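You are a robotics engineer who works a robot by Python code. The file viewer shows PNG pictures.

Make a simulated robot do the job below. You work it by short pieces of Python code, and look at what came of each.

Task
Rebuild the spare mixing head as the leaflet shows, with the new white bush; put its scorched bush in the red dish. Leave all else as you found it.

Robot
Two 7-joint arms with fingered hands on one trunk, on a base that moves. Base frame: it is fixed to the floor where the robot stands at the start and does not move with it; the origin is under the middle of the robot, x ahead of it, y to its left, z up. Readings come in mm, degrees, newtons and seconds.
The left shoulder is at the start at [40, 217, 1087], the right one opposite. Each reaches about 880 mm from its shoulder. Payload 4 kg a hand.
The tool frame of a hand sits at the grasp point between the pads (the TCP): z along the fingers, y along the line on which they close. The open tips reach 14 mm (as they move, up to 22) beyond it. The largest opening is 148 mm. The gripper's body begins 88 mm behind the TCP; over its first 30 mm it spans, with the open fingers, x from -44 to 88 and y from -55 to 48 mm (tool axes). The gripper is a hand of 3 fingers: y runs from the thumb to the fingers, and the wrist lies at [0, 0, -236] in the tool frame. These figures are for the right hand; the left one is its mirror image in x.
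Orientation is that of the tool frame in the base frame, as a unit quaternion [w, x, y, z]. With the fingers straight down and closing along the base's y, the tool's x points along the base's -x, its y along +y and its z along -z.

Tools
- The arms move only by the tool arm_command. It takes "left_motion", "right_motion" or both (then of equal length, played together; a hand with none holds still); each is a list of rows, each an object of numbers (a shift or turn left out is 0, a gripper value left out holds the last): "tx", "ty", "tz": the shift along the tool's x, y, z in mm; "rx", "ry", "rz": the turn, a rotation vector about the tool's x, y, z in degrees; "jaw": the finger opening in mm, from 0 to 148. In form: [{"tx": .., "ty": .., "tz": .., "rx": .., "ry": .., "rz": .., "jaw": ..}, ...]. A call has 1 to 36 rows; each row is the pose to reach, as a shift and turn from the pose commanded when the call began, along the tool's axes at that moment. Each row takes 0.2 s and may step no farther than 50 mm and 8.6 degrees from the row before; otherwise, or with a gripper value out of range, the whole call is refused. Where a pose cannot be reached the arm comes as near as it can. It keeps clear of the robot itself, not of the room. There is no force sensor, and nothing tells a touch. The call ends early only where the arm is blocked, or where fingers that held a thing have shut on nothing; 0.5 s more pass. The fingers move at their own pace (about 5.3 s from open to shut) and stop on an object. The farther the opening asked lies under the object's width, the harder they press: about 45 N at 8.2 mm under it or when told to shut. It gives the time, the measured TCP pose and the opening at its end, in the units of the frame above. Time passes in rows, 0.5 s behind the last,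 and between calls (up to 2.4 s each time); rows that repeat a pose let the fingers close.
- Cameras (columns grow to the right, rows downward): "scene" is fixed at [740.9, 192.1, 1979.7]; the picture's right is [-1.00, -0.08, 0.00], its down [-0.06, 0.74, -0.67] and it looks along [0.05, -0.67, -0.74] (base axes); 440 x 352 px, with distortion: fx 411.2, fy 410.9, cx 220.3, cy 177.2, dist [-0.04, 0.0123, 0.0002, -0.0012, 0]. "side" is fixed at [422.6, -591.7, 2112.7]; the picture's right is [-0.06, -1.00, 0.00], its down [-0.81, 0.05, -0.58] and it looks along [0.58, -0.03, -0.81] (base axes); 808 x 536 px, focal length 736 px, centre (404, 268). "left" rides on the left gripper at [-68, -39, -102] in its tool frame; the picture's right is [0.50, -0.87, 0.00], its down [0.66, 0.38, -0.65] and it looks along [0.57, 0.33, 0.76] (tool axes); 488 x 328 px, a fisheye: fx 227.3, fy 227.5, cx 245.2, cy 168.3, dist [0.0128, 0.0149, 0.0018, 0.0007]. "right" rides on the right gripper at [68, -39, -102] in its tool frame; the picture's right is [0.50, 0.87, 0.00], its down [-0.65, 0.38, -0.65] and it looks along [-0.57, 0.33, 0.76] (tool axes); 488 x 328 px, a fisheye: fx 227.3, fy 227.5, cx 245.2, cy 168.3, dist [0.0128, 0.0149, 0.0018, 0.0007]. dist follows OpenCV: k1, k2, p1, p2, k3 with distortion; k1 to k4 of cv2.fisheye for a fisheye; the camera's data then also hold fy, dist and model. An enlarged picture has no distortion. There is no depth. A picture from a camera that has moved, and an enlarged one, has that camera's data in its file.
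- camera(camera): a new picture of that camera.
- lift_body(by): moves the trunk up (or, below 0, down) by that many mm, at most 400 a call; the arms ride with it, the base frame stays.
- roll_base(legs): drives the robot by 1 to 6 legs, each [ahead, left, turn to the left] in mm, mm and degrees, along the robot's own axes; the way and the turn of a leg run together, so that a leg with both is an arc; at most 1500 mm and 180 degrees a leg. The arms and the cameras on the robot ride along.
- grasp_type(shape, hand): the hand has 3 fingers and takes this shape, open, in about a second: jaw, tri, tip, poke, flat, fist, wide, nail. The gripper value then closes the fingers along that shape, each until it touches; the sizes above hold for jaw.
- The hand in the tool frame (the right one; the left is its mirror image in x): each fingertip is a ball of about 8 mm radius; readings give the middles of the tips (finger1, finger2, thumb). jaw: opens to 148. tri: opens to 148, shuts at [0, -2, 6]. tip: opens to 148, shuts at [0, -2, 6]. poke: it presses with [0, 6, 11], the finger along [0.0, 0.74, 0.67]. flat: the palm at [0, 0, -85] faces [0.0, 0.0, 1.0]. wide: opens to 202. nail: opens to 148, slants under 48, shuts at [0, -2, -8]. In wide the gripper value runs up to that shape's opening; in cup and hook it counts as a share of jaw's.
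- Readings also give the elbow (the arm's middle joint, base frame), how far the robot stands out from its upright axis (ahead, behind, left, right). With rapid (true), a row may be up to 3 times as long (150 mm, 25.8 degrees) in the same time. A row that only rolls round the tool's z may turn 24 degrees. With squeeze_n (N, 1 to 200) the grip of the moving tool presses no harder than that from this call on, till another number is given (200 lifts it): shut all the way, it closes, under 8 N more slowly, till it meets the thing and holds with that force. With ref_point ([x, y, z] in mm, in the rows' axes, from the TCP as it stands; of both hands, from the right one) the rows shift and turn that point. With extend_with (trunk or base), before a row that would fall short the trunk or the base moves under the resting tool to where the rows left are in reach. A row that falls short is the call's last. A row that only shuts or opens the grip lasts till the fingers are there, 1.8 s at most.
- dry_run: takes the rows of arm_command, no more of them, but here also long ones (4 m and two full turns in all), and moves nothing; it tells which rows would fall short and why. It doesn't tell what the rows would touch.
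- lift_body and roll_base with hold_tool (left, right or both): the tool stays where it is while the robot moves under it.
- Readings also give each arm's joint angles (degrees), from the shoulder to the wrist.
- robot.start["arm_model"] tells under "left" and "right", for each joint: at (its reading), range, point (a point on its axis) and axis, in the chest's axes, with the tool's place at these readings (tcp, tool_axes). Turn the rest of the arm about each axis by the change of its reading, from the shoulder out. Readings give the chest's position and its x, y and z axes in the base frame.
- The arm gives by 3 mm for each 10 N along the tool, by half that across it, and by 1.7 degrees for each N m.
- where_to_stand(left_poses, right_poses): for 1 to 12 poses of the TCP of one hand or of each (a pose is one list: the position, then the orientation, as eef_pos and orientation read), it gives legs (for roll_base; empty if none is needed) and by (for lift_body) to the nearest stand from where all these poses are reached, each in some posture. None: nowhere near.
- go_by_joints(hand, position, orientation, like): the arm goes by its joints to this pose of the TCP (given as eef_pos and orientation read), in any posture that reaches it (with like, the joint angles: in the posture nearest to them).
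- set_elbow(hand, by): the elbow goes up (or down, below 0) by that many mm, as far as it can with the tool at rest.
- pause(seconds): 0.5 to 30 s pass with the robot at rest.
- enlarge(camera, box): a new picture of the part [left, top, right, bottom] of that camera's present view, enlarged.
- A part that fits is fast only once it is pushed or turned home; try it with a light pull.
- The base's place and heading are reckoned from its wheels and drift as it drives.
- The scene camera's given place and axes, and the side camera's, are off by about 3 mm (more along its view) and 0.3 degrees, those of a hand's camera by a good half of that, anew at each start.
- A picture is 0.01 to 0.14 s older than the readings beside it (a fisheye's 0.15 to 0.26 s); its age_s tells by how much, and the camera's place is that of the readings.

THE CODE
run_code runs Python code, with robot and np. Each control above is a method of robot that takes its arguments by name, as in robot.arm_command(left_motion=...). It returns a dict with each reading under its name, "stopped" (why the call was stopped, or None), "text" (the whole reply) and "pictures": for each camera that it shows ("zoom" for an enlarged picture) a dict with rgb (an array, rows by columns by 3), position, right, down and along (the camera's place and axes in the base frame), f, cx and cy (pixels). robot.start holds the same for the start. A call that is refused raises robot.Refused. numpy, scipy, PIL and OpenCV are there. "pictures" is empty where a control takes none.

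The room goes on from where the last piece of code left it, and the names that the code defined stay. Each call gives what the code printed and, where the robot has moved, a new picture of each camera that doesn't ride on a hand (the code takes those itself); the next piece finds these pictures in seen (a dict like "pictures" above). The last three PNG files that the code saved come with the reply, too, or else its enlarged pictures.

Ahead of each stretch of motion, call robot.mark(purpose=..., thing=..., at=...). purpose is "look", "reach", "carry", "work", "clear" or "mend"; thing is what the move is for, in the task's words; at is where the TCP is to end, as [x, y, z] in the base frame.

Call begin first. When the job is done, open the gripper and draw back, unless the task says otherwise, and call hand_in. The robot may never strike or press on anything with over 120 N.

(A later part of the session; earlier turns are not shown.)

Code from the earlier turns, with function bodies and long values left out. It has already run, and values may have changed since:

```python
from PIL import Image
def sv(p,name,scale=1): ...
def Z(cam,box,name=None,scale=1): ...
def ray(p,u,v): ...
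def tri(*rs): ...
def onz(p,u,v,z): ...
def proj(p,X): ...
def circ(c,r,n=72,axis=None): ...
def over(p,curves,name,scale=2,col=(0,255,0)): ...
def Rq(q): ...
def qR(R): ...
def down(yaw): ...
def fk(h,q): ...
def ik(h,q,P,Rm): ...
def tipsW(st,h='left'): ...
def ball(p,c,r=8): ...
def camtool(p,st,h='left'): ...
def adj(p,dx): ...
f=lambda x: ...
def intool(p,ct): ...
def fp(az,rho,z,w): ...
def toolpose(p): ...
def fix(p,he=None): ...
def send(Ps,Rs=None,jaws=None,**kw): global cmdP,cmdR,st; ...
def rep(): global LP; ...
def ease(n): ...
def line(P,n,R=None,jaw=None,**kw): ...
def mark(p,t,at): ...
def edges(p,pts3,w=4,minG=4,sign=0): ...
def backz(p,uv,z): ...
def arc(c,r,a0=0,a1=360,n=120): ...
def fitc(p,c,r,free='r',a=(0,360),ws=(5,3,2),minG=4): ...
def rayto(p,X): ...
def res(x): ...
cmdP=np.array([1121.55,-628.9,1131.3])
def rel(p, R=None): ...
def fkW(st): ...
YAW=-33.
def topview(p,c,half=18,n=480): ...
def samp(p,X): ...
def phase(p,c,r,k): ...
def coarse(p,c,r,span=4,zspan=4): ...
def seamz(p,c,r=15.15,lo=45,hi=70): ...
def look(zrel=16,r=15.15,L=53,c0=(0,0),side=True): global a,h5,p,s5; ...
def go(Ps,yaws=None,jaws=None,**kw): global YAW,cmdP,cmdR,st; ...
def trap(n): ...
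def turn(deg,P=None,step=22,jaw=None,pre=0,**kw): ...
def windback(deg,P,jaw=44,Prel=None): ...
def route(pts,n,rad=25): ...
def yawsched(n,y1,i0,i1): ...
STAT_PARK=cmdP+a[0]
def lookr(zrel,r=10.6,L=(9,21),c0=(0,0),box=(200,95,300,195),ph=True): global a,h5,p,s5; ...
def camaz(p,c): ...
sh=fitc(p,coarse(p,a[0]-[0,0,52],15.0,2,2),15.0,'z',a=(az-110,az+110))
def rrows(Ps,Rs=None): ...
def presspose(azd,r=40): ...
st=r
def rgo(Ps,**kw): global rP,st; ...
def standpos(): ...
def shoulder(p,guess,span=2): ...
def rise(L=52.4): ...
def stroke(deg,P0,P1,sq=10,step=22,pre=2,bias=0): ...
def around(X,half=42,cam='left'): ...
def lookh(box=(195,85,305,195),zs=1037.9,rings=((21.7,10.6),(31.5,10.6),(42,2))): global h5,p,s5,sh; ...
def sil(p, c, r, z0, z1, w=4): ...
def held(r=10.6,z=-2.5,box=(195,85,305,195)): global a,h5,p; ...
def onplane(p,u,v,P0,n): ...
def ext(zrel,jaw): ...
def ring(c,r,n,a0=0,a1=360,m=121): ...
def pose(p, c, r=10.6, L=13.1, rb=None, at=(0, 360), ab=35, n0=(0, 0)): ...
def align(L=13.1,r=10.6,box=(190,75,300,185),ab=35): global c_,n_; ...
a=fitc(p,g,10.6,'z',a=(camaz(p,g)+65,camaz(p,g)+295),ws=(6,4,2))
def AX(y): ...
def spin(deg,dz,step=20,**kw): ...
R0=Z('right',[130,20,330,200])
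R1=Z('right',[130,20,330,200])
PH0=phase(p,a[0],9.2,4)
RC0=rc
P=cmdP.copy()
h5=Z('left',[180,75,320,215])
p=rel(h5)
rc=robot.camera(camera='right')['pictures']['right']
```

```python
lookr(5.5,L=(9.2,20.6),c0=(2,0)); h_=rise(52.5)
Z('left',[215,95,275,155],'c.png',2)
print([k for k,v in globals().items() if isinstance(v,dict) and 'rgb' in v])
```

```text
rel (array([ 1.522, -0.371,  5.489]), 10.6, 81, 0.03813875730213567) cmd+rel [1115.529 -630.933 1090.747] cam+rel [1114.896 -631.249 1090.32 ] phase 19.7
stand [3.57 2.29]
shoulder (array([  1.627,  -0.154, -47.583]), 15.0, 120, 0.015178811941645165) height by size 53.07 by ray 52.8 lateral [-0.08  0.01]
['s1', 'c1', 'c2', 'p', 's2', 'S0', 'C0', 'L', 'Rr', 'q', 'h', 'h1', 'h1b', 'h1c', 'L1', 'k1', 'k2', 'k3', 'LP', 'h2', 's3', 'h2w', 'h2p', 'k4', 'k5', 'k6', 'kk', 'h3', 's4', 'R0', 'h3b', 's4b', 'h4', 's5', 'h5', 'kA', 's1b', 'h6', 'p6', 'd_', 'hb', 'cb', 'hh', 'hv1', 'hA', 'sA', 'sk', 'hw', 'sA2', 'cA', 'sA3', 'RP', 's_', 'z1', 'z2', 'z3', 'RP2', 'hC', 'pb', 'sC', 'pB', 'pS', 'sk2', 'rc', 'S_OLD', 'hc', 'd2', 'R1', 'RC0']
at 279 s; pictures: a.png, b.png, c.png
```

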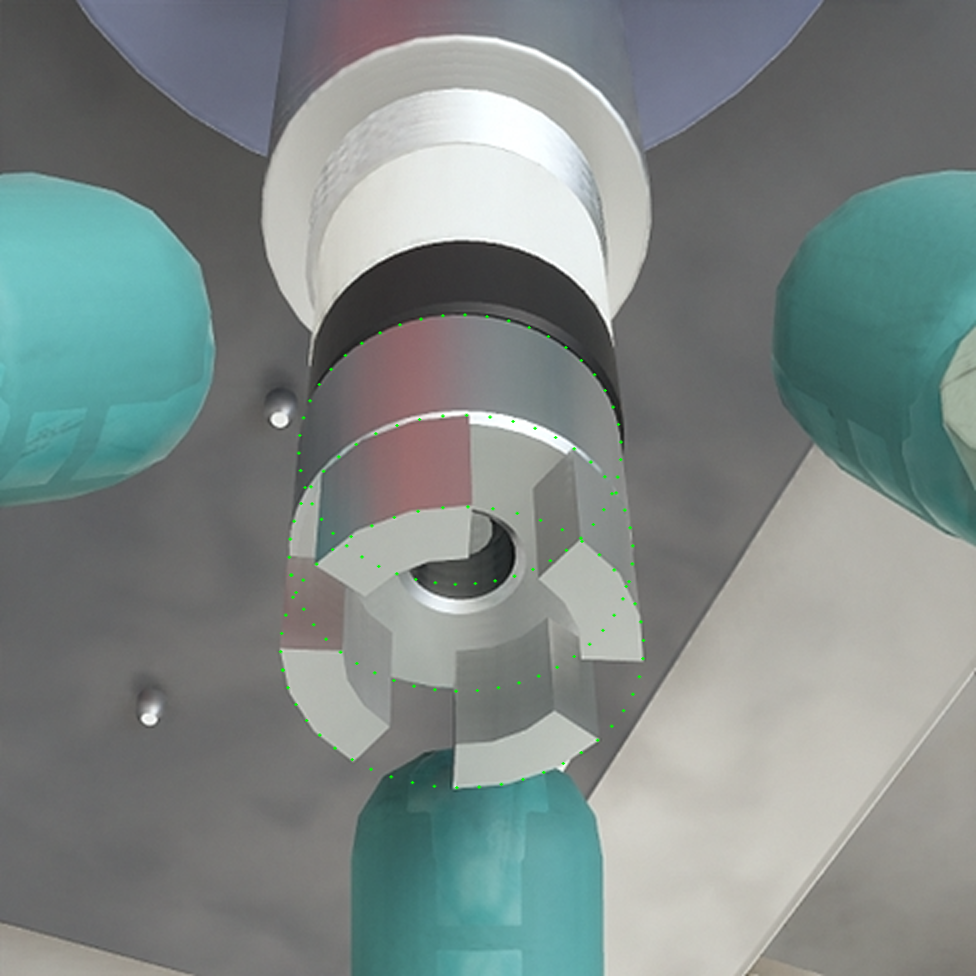

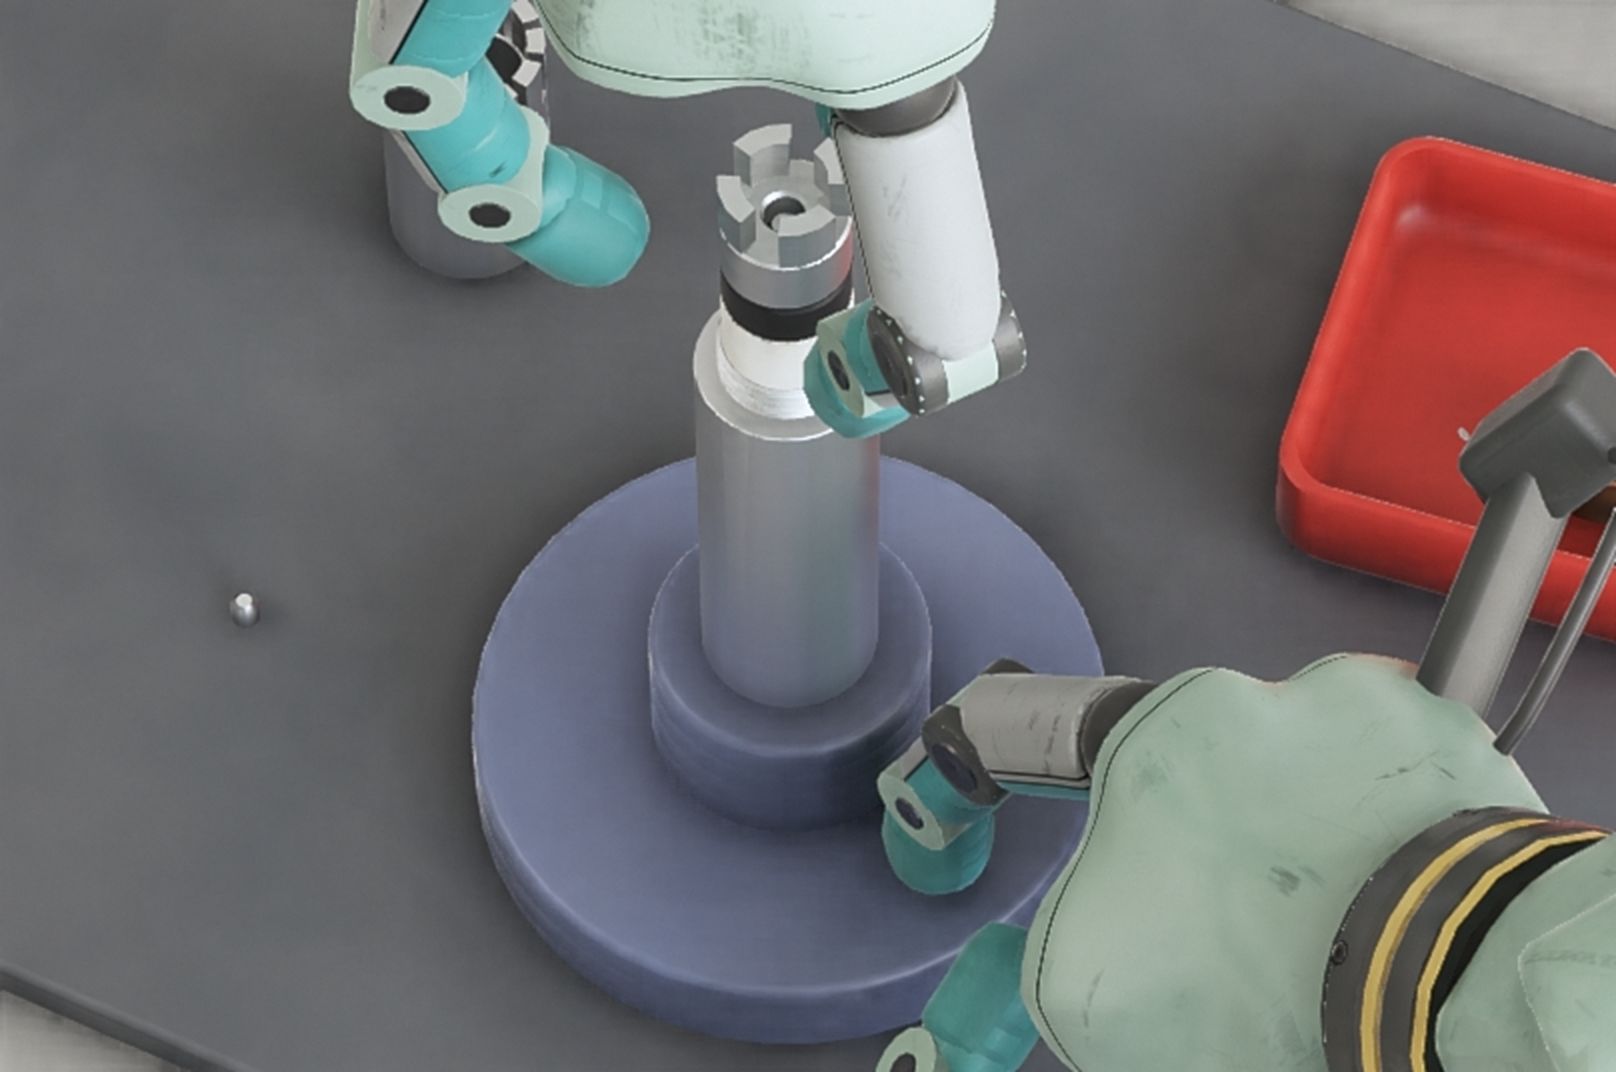

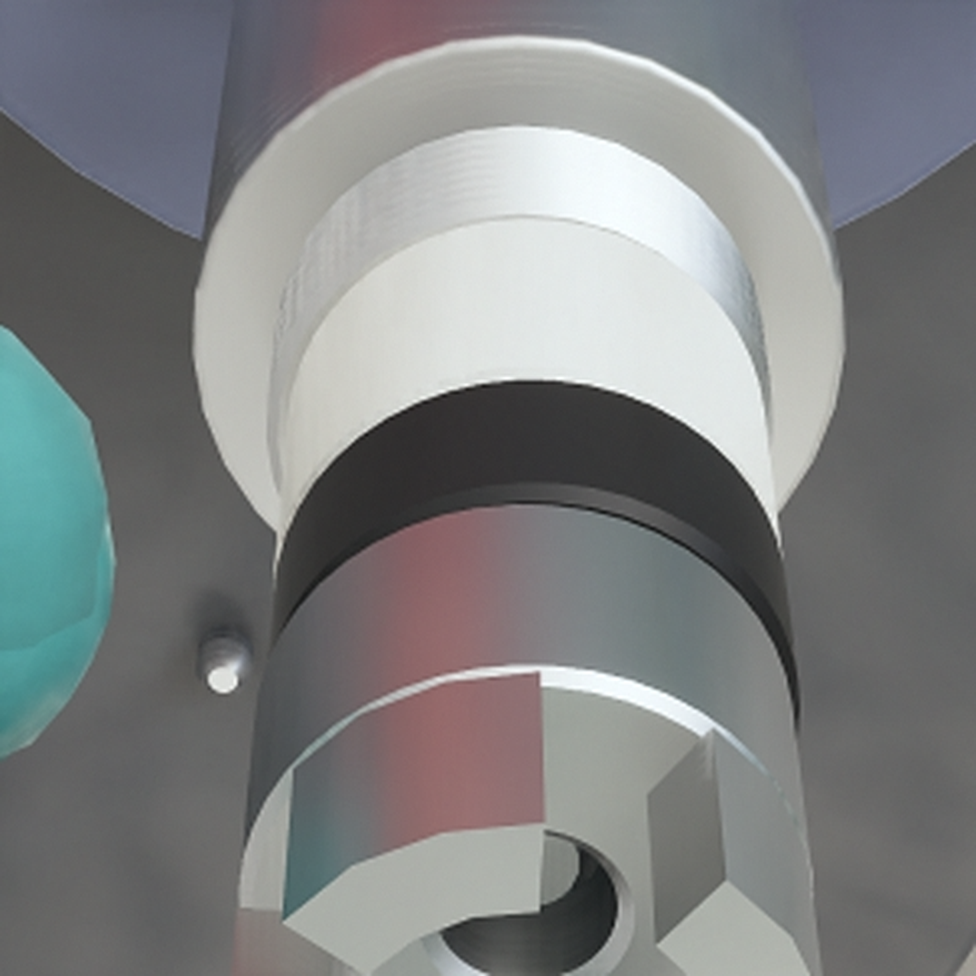

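```python
P=np.r_[STAT_PARK[:2]+[0.8,0.3],950.0]
mark('reach','outer sleeve',P)
n=21
Ps=route([np.r_[cmdP[:2]+[1,0],1128],np.r_[P[:2],1128],P],n,rad=[16,55]); Y=yawsched(n,87,0,19)
mx=np.linalg.norm(np.diff(np.vstack([cmdP,Ps]),axis=0),axis=1).max(); print(mx,np.round(Ps).tolist(),np.diff(Y).max()); assert mx<50
go(Ps,Y,44)
h5=Z('left',[190,95,310,215]);p=rel(h5)
a=fitc(p,coarse(p,[-.8,-.5,12],15.15),15.15,'z',ws=(4,3,2)); print('rel',a,cmdP+a[0])
over(p,[circ(a[0],15.15),circ(a[0]-[0,0,52.3],15.15)],'a.png',2)
s5=Z('side',[335,252,469,352],'b.png',2)
```

```text
22.726173587650294 [[1114.0, -631.0, 1087.0], [1114.0, -631.0, 1093.0], [1114.0, -631.0, 1103.0], [1115.0, -630.0, 1116.0], [1124.0, -627.0, 1127.0], [1140.0, -620.0, 1128.0], [1158.0, -613.0, 1128.0], [1178.0, -604.0, 1128.0], [1198.0, -596.0, 1126.0], [1217.0, -588.0, 1118.0], [1230.0, -583.0, 1099.0], [1233.0, -581.0, 1077.0], [1234.0, -581.0, 1055.0], [1234.0, -581.0, 1034.0], [1234.0, -581.0, 1014.0], [1234.0, -581.0, 996.0], [1234.0, -581.0, 981.0], [1234.0, -581.0, 968.0], [1234.0, -581.0, 958.0], [1234.0, -581.0, 952.0], [1234.0, -581.0, 950.0]] 8.500000000000014
t 283.4 cmd [1233.63 -581.21  950.  ] read [1234.0, -579.7, 950.6] campose [1231.93 -581.04  950.29] zaxis [-0.005 -0.001 -1.   ] w 43.2 tips [[-25.8, 14.0, 6.5], [25.7, 14.7, 7.1], [0.3, -29.9, 6.2]] chest [629.8, -520.5, 1184.9]
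   yaw 87.0 joints [96.7, 40.2, -100.7, 86.3, -115.6, 100.9, 41.5]
rel (array([ 0.441, -1.384, 10.718]), 15.15, 100, 0.030137875787090707) [1234.068 -582.589  960.718]
at 283 s; pictures: scene, side, a.png, b.png
```

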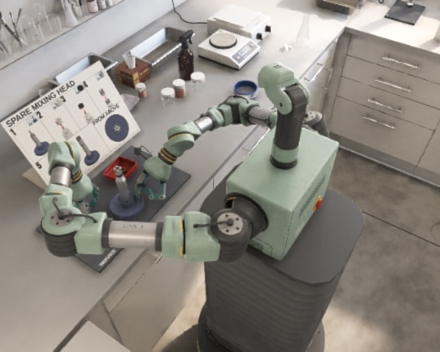

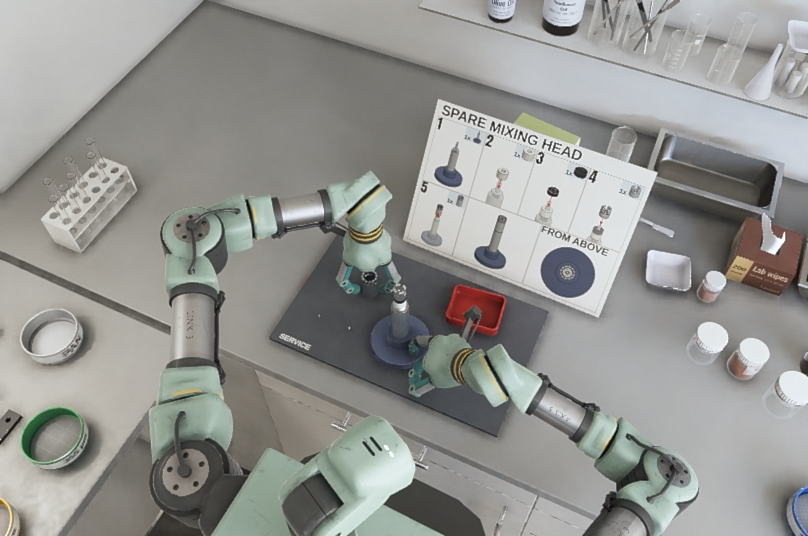

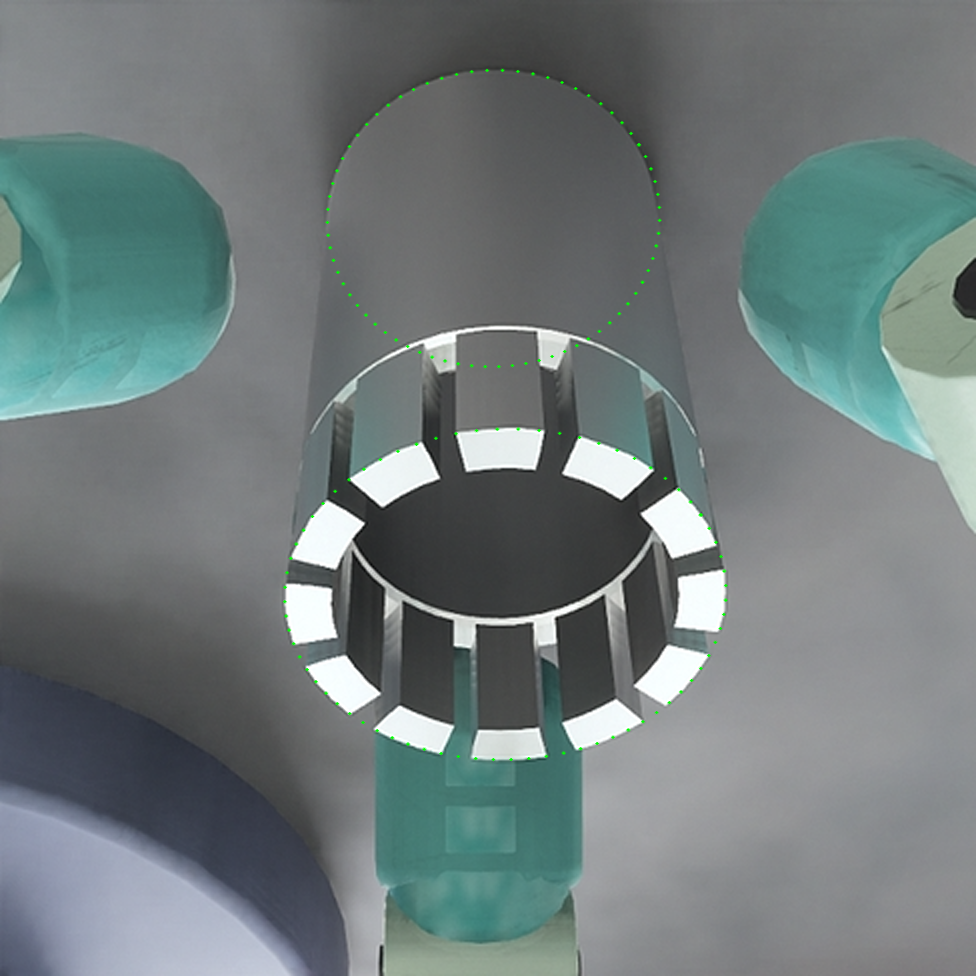

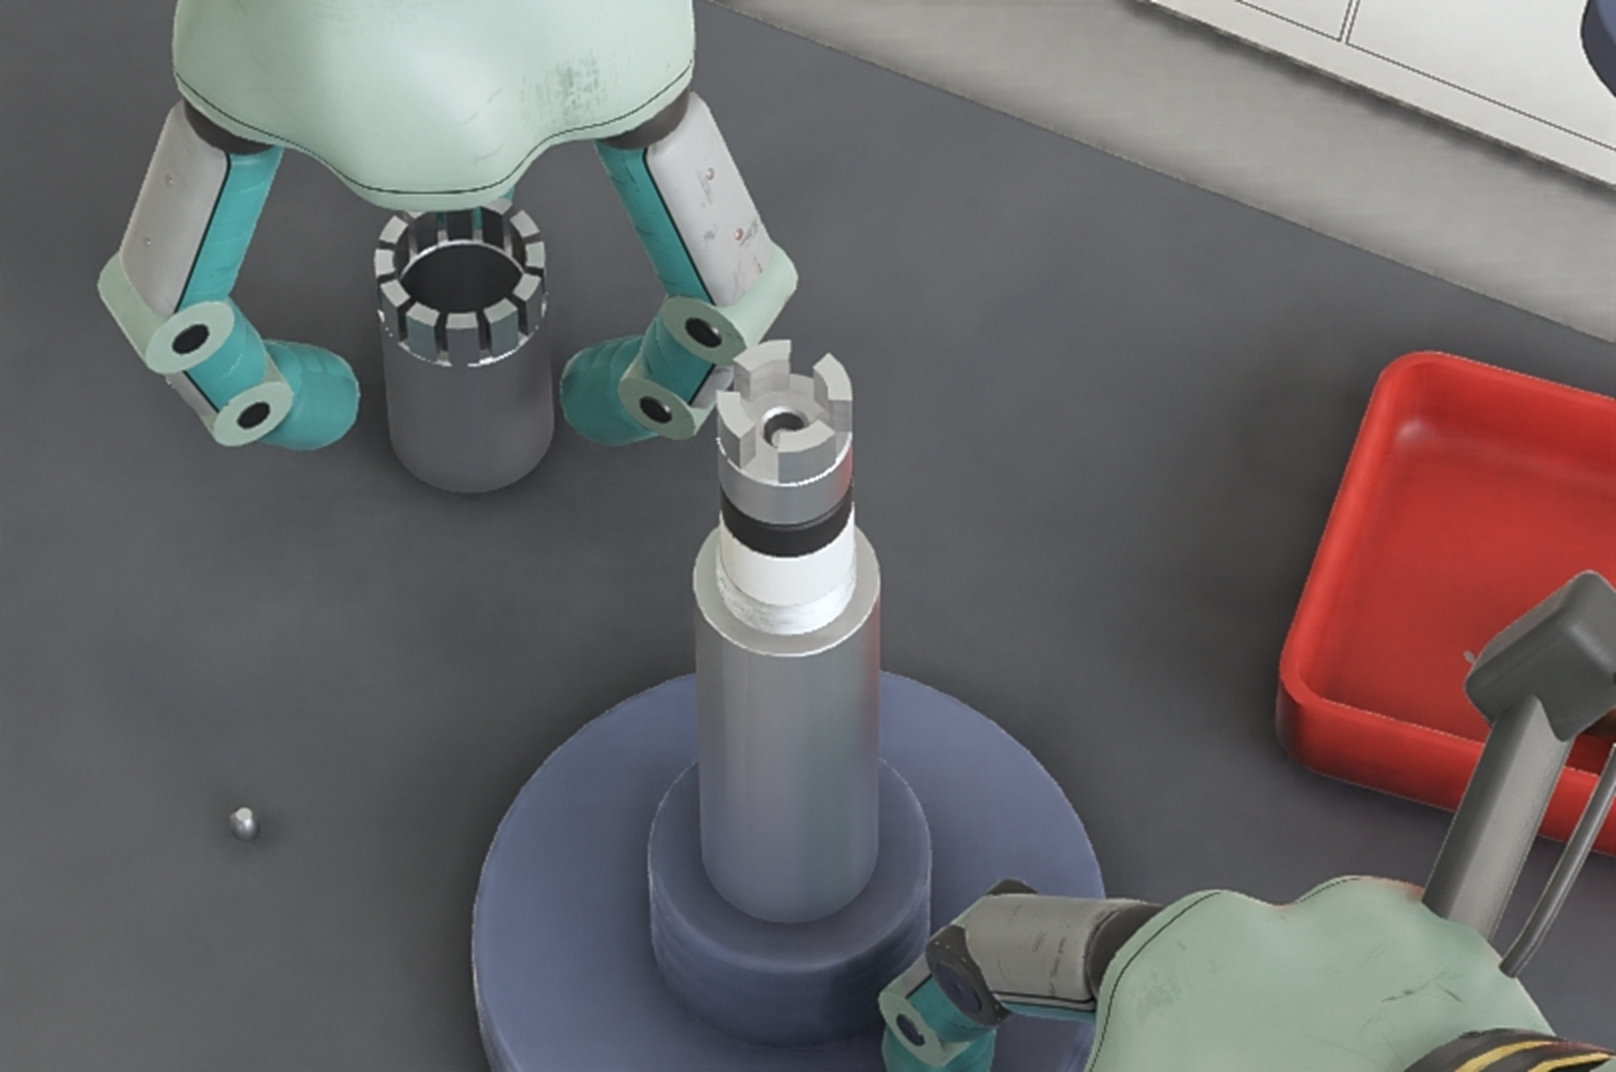

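```python
P=cmdP+[1.1,-0.7,-4.8]
Ps=[cmdP+(P-cmdP)*k for k in ease(3)]
go(Ps+[P],None,[None,None,None,0],squeeze_n=10)
h5=Z('left',[190,95,310,215]);p=rel(h5)
a=fitc(p,coarse(p,[-.8,-.5,15.5],15.15),15.15,'z',ws=(4,3,2)); print('rel',a,cmdP+a[0])
c_,n_=pose(p,a[0],15.15,52.3,ab=60)
over(p,[ring(c_,15.15,n_,m=73),ring(c_-52.3*n_,15.15,n_,m=73)],'a.png',2)
s5=Z('side',[335,252,469,352],'b.png',1.5)
```

```text
t 285.6 cmd [1234.73 -581.91  945.2 ] read [1235.2, -583.3, 942.7] campose [1234.49 -584.    944.01] zaxis [-0.005 -0.003 -1.   ] w 24.4 tips [[-18.2, 11.3, 6.2], [18.2, 10.4, 5.7], [-0.1, -19.5, 6.3]] chest [629.9, -520.5, 1184.9]
   yaw 87.0 joints [95.9, 39.9, -100.7, 85.8, -115.8, 100.2, 41.7]
rel (array([-2.202,  0.091, 18.791]), 15.15, 98, 0.041696161168056634) [1232.525 -581.815  963.991]
top [-2.23  0.04 18.71] tilt deg [0.11 0.14] bottom [ -2.34  -0.09 -33.59] 99 41 0.037
at 286 s; pictures: scene, side, a.png, b.png
```

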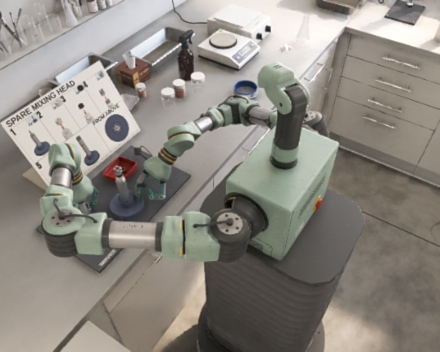

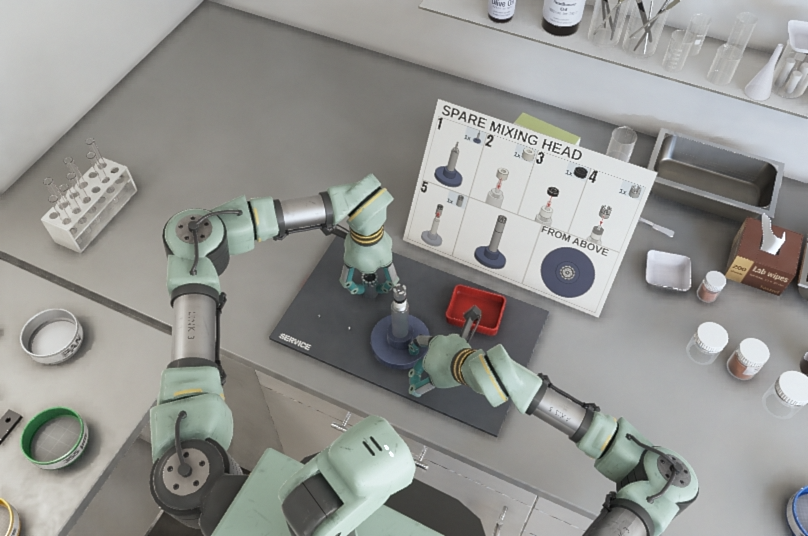

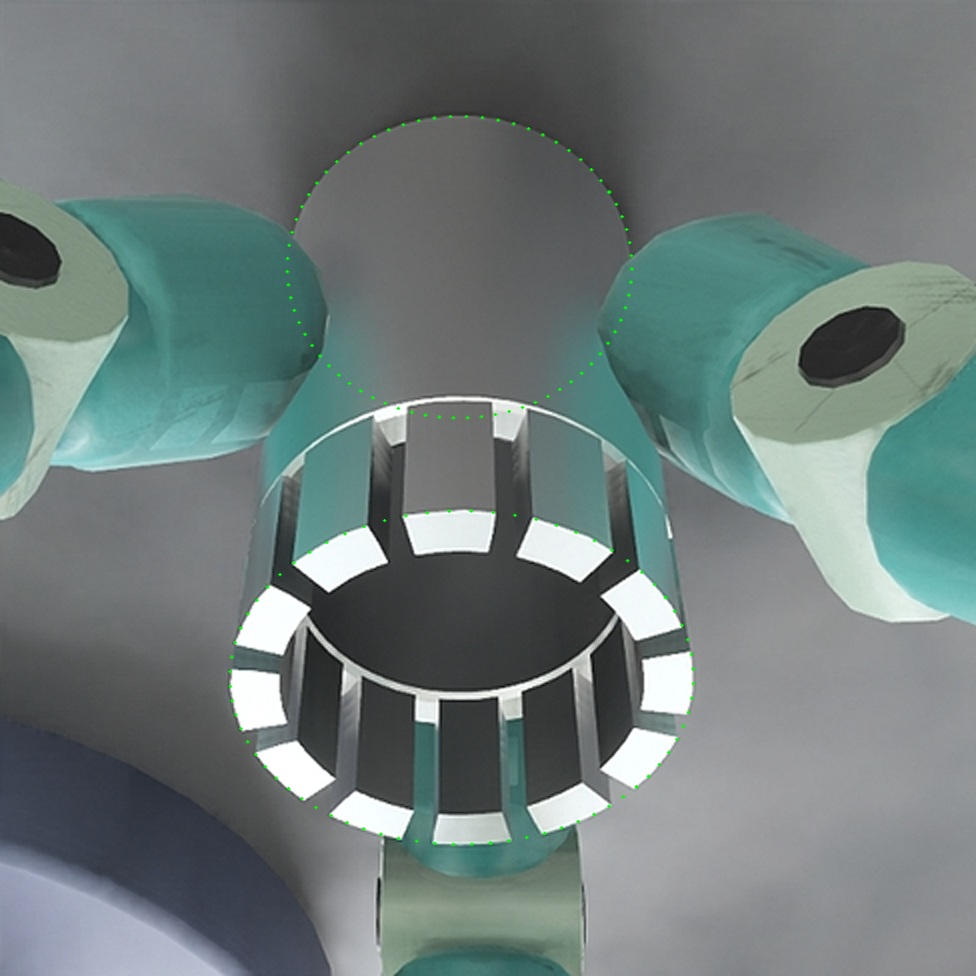

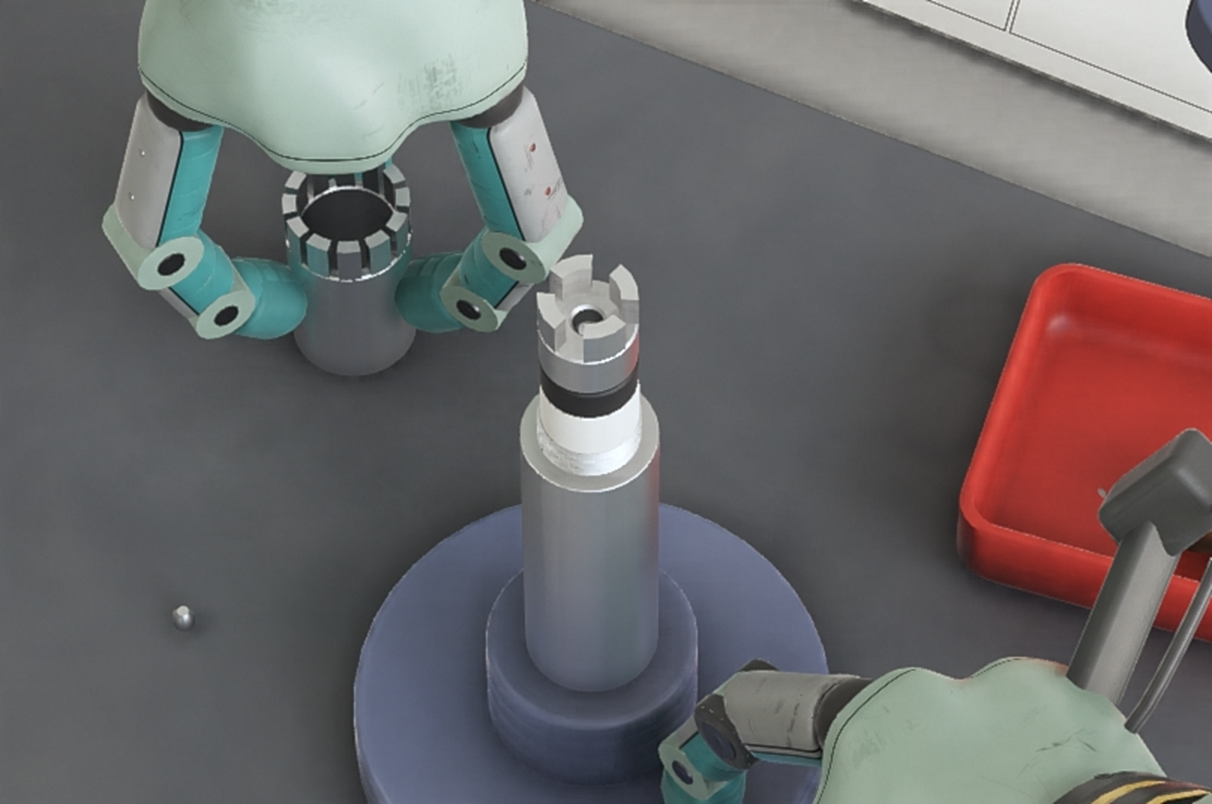

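```python
P=np.array([1115.8,-633.5,1130.5])
mark('carry','outer sleeve',np.r_[P[:2],1076])
n=17
Ps=route([np.r_[cmdP[:2],1150],np.r_[P[:2],1150],P],n,rad=[60,16])
mx=np.linalg.norm(np.diff(np.vstack([cmdP,Ps]),axis=0),axis=1).max(); print(mx,np.round(Ps).tolist()); assert mx<50
go(Ps)
def aligns(box=(175,65,325,215)):
    global c_,n_,s6
    L=52.3;r=15.15
    lookh(box=box,zs=1036.3,rings=())
    c_,n_=pose(p,c_,r,L,ab=50)
    print('shoulder - part bottom',(sh-(c_-L*n_)).round(2),' top',(sh-c_).round(2))
    over(p,[ring(c_,r,n_,m=49),ring(c_-L*n_,r,n_,m=49),circ(sh,15)],'a.png',2)
    s6=Z('side',[350,255,450,330])
    zs=1030.6; S=fitc(s6,coarse(s6,np.r_[np.array([1108.2,-626.6])+standpos(),zs],15,2,0),15,'n',a=(110,250),minG=2,ws=(4,3,2))[0]
    Tp=fitc(s6,coarse(s6,S+(c_-sh),r,2,0),r,'n',a=(70,290),minG=2,ws=(3,2))[0]
    Bt=fitc(s6,Tp-L*n_,r,'n',a=(130,230),minG=2,ws=(6,4,2))[0]
    print('side: shoulder - top',(S-Tp).round(2),'- bottom',(S-Bt).round(2))
    over(s6,[circ(S,15,36),circ(Tp,r,36),circ(Bt,r,36)],'b.png',2)
aligns()
```

```text
28.461008998267907 [[1235.0, -582.0, 948.0], [1235.0, -582.0, 958.0], [1235.0, -582.0, 972.0], [1235.0, -582.0, 991.0], [1235.0, -582.0, 1013.0], [1235.0, -582.0, 1038.0], [1235.0, -582.0, 1065.0], [1235.0, -582.0, 1093.0], [1229.0, -584.0, 1121.0], [1212.0, -592.0, 1142.0], [1189.0, -602.0, 1150.0], [1166.0, -612.0, 1150.0], [1145.0, -621.0, 1150.0], [1128.0, -628.0, 1150.0], [1117.0, -633.0, 1143.0], [1116.0, -634.0, 1134.0], [1116.0, -634.0, 1130.0]]
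t 289.5 cmd [1115.8 -633.5 1130.5] read [1116.0, -630.7, 1132.3] campose [1116.28 -632.25 1132.  ] zaxis [-0.003 -0.003 -1.   ] w 25.1 tips [[-19.1, 9.6, 5.9], [17.5, 10.0, 5.3], [-0.1, -19.5, 6.3]] chest [629.6, -520.6, 1184.9]
   yaw 87.0 joints [115.8, 32.3, -94.4, 96.5, -108.0, 119.4, 51.5]
shoulder rel (array([ -2.515,  -2.577, -96.484]), 15.0, 120, 0.028529665899708512) cmd+rel [1113.285 -636.077 1034.016] stand [3.49 2.52]
top [-1.35  0.57 18.67] tilt deg [1.26 0.92] bottom [ -2.49  -0.27 -33.61] 104 28 0.037
shoulder - part bottom [ -0.02  -2.31 -62.88]  top [  -1.17   -3.15 -115.16]
side: shoulder - top [   0.46   -2.16 -114.  ] - bottom [  2.14  -1.39 -61.72]
at 290 s; pictures: scene, side, a.png, b.png
```

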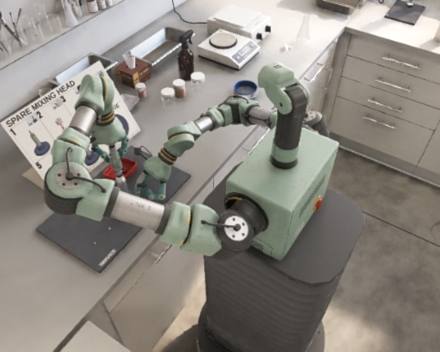

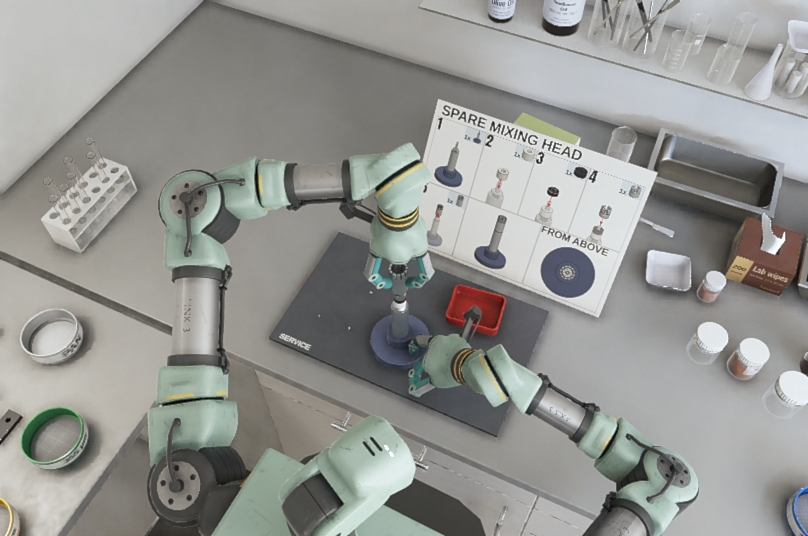

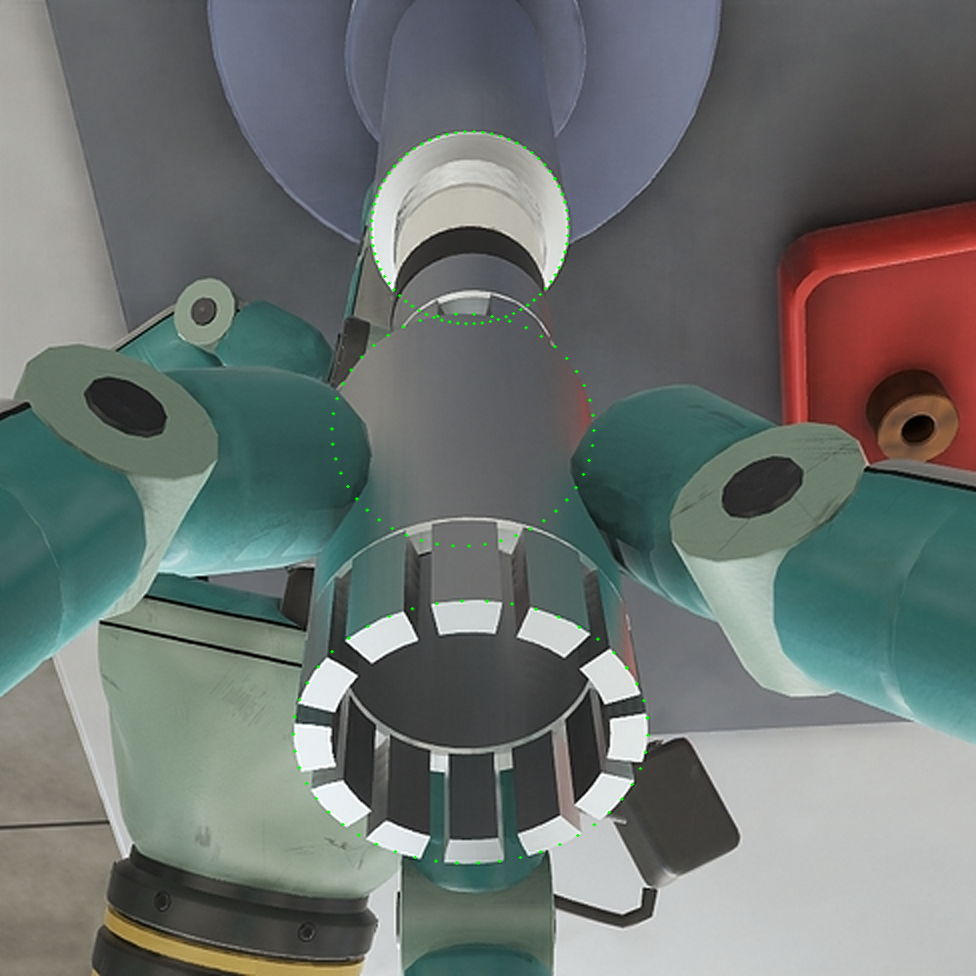

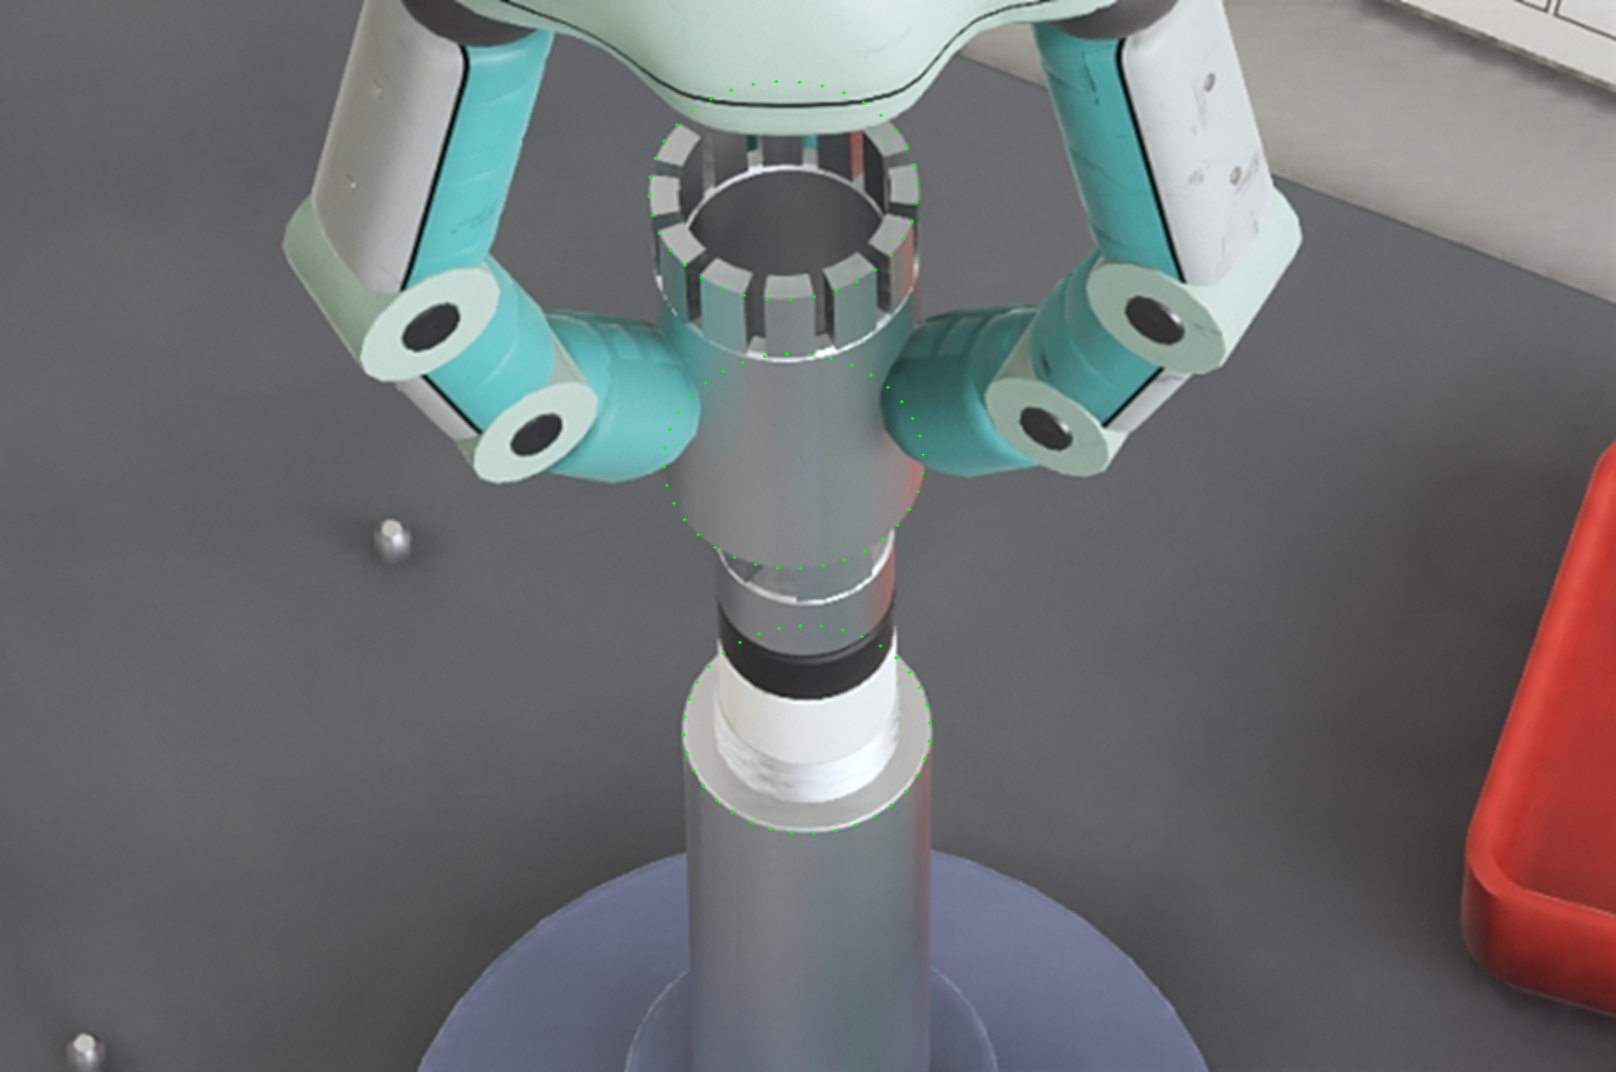

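```python
P=cmdP+[0.7,-1.0,-7.5]
go([cmdP+(P-cmdP)*np.array([min(1,k*1.5),min(1,k*1.5),k]) for k in ease(3)])
aligns()
```

```text
t 290.5 cmd [1116.5 -634.5 1123. ] read [1116.7, -635.4, 1123.6] campose [1117.16 -635.48 1123.68] zaxis [-0.002 -0.001 -1.   ] w 24.7 tips [[-18.9, 10.7, 6.1], [17.5, 10.0, 5.3], [-0.1, -19.5, 6.3]] chest [629.6, -520.6, 1184.9]
   yaw 87.0 joints [114.8, 32.1, -94.5, 96.7, -108.3, 118.5, 52.2]
shoulder rel (array([ -2.656,   0.405, -88.744]), 15.0, 120, 0.027786282319288702) cmd+rel [1113.844 -634.095 1034.256] stand [3.48 2.52]
top [-1.54 -0.03 18.74] tilt deg [ 0.56 -0.48] bottom [ -2.06   0.41 -33.55] 104 30 0.06
shoulder - part bottom [ -0.6   -0.01 -55.19]  top [  -1.11    0.43 -107.49]
side: shoulder - top [   0.46    1.13 -106.33] - bottom [  2.17   0.53 -54.04]
at 291 s; pictures: scene, side, a.png, b.png
```

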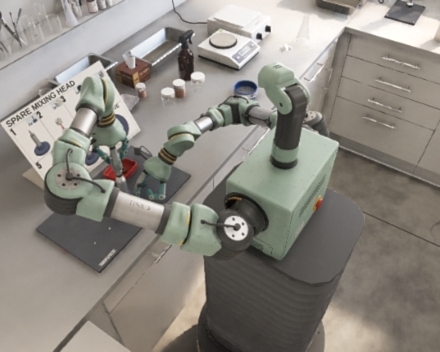

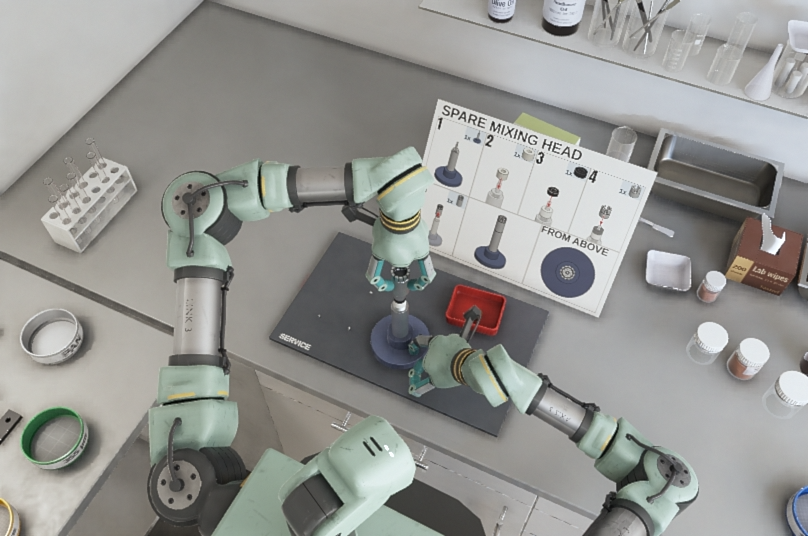

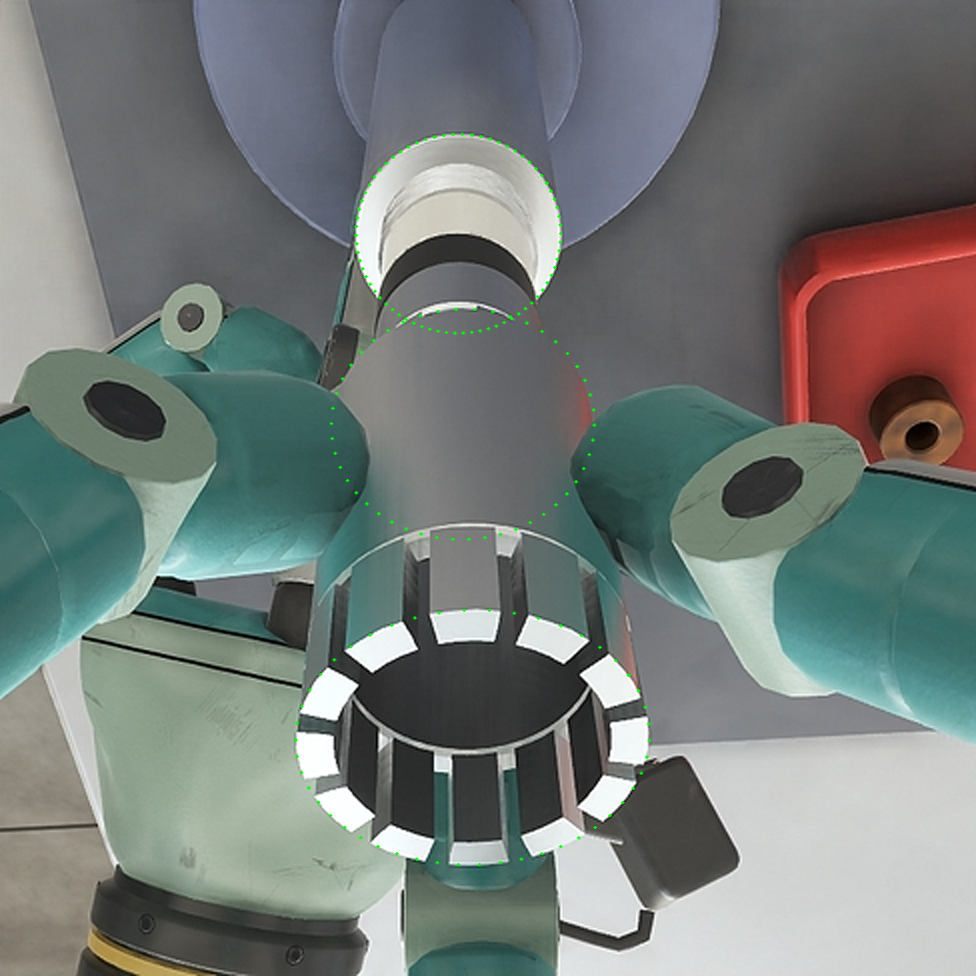

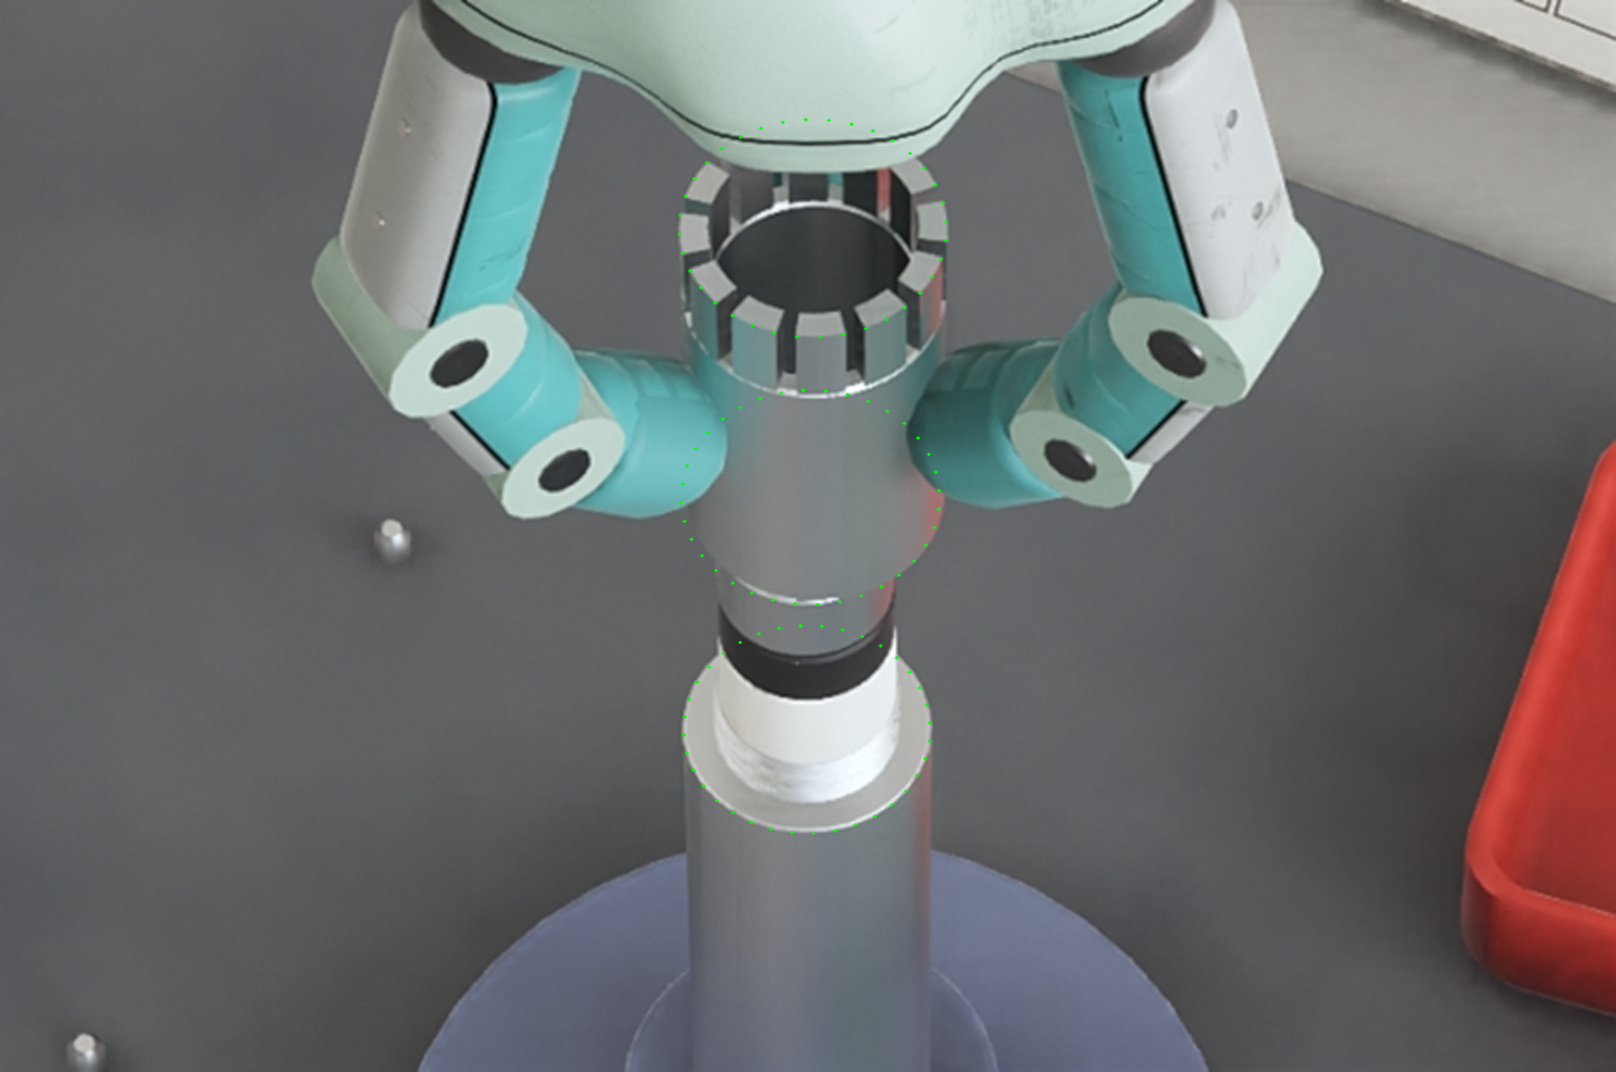

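```python
P0=cmdP.copy()
go([P0+[0.2,0.3,-1],P0+[0.3,0.35,-3.5],P0+[0.4,0.4,-7],P0+[0.5,0.45,-10.5],P0+[0.55,0.5,-12]])
aligns()
```

```text
t 291.8 cmd [1117.05 -634.   1111.  ] read [1117.4, -634.3, 1111.0] campose [1117.83 -635.57 1111.28] zaxis [-0.002 -0.002 -1.   ] w 24.7 tips [[-18.9, 10.7, 6.1], [17.5, 10.0, 5.3], [-0.1, -19.5, 6.3]] chest [629.7, -520.7, 1184.9]
   yaw 87.0 joints [113.5, 32.5, -94.4, 97.7, -108.9, 117.3, 53.3]
shoulder rel (array([ -3.734,  -0.143, -76.818]), 15.0, 120, 0.026701914149493966) cmd+rel [1113.316 -634.143 1034.182] stand [3.48 2.51]
top [-1.6   0.08 18.57] tilt deg [0.76 0.17] bottom [ -2.3   -0.08 -33.73] 102 34 0.034
shoulder - part bottom [ -1.44  -0.07 -43.09]  top [ -2.14  -0.23 -95.39]
side: shoulder - top [ -0.84   0.66 -94.47] - bottom [  1.3   -0.12 -42.17]
at 292 s; pictures: scene, side, a.png, b.png
```

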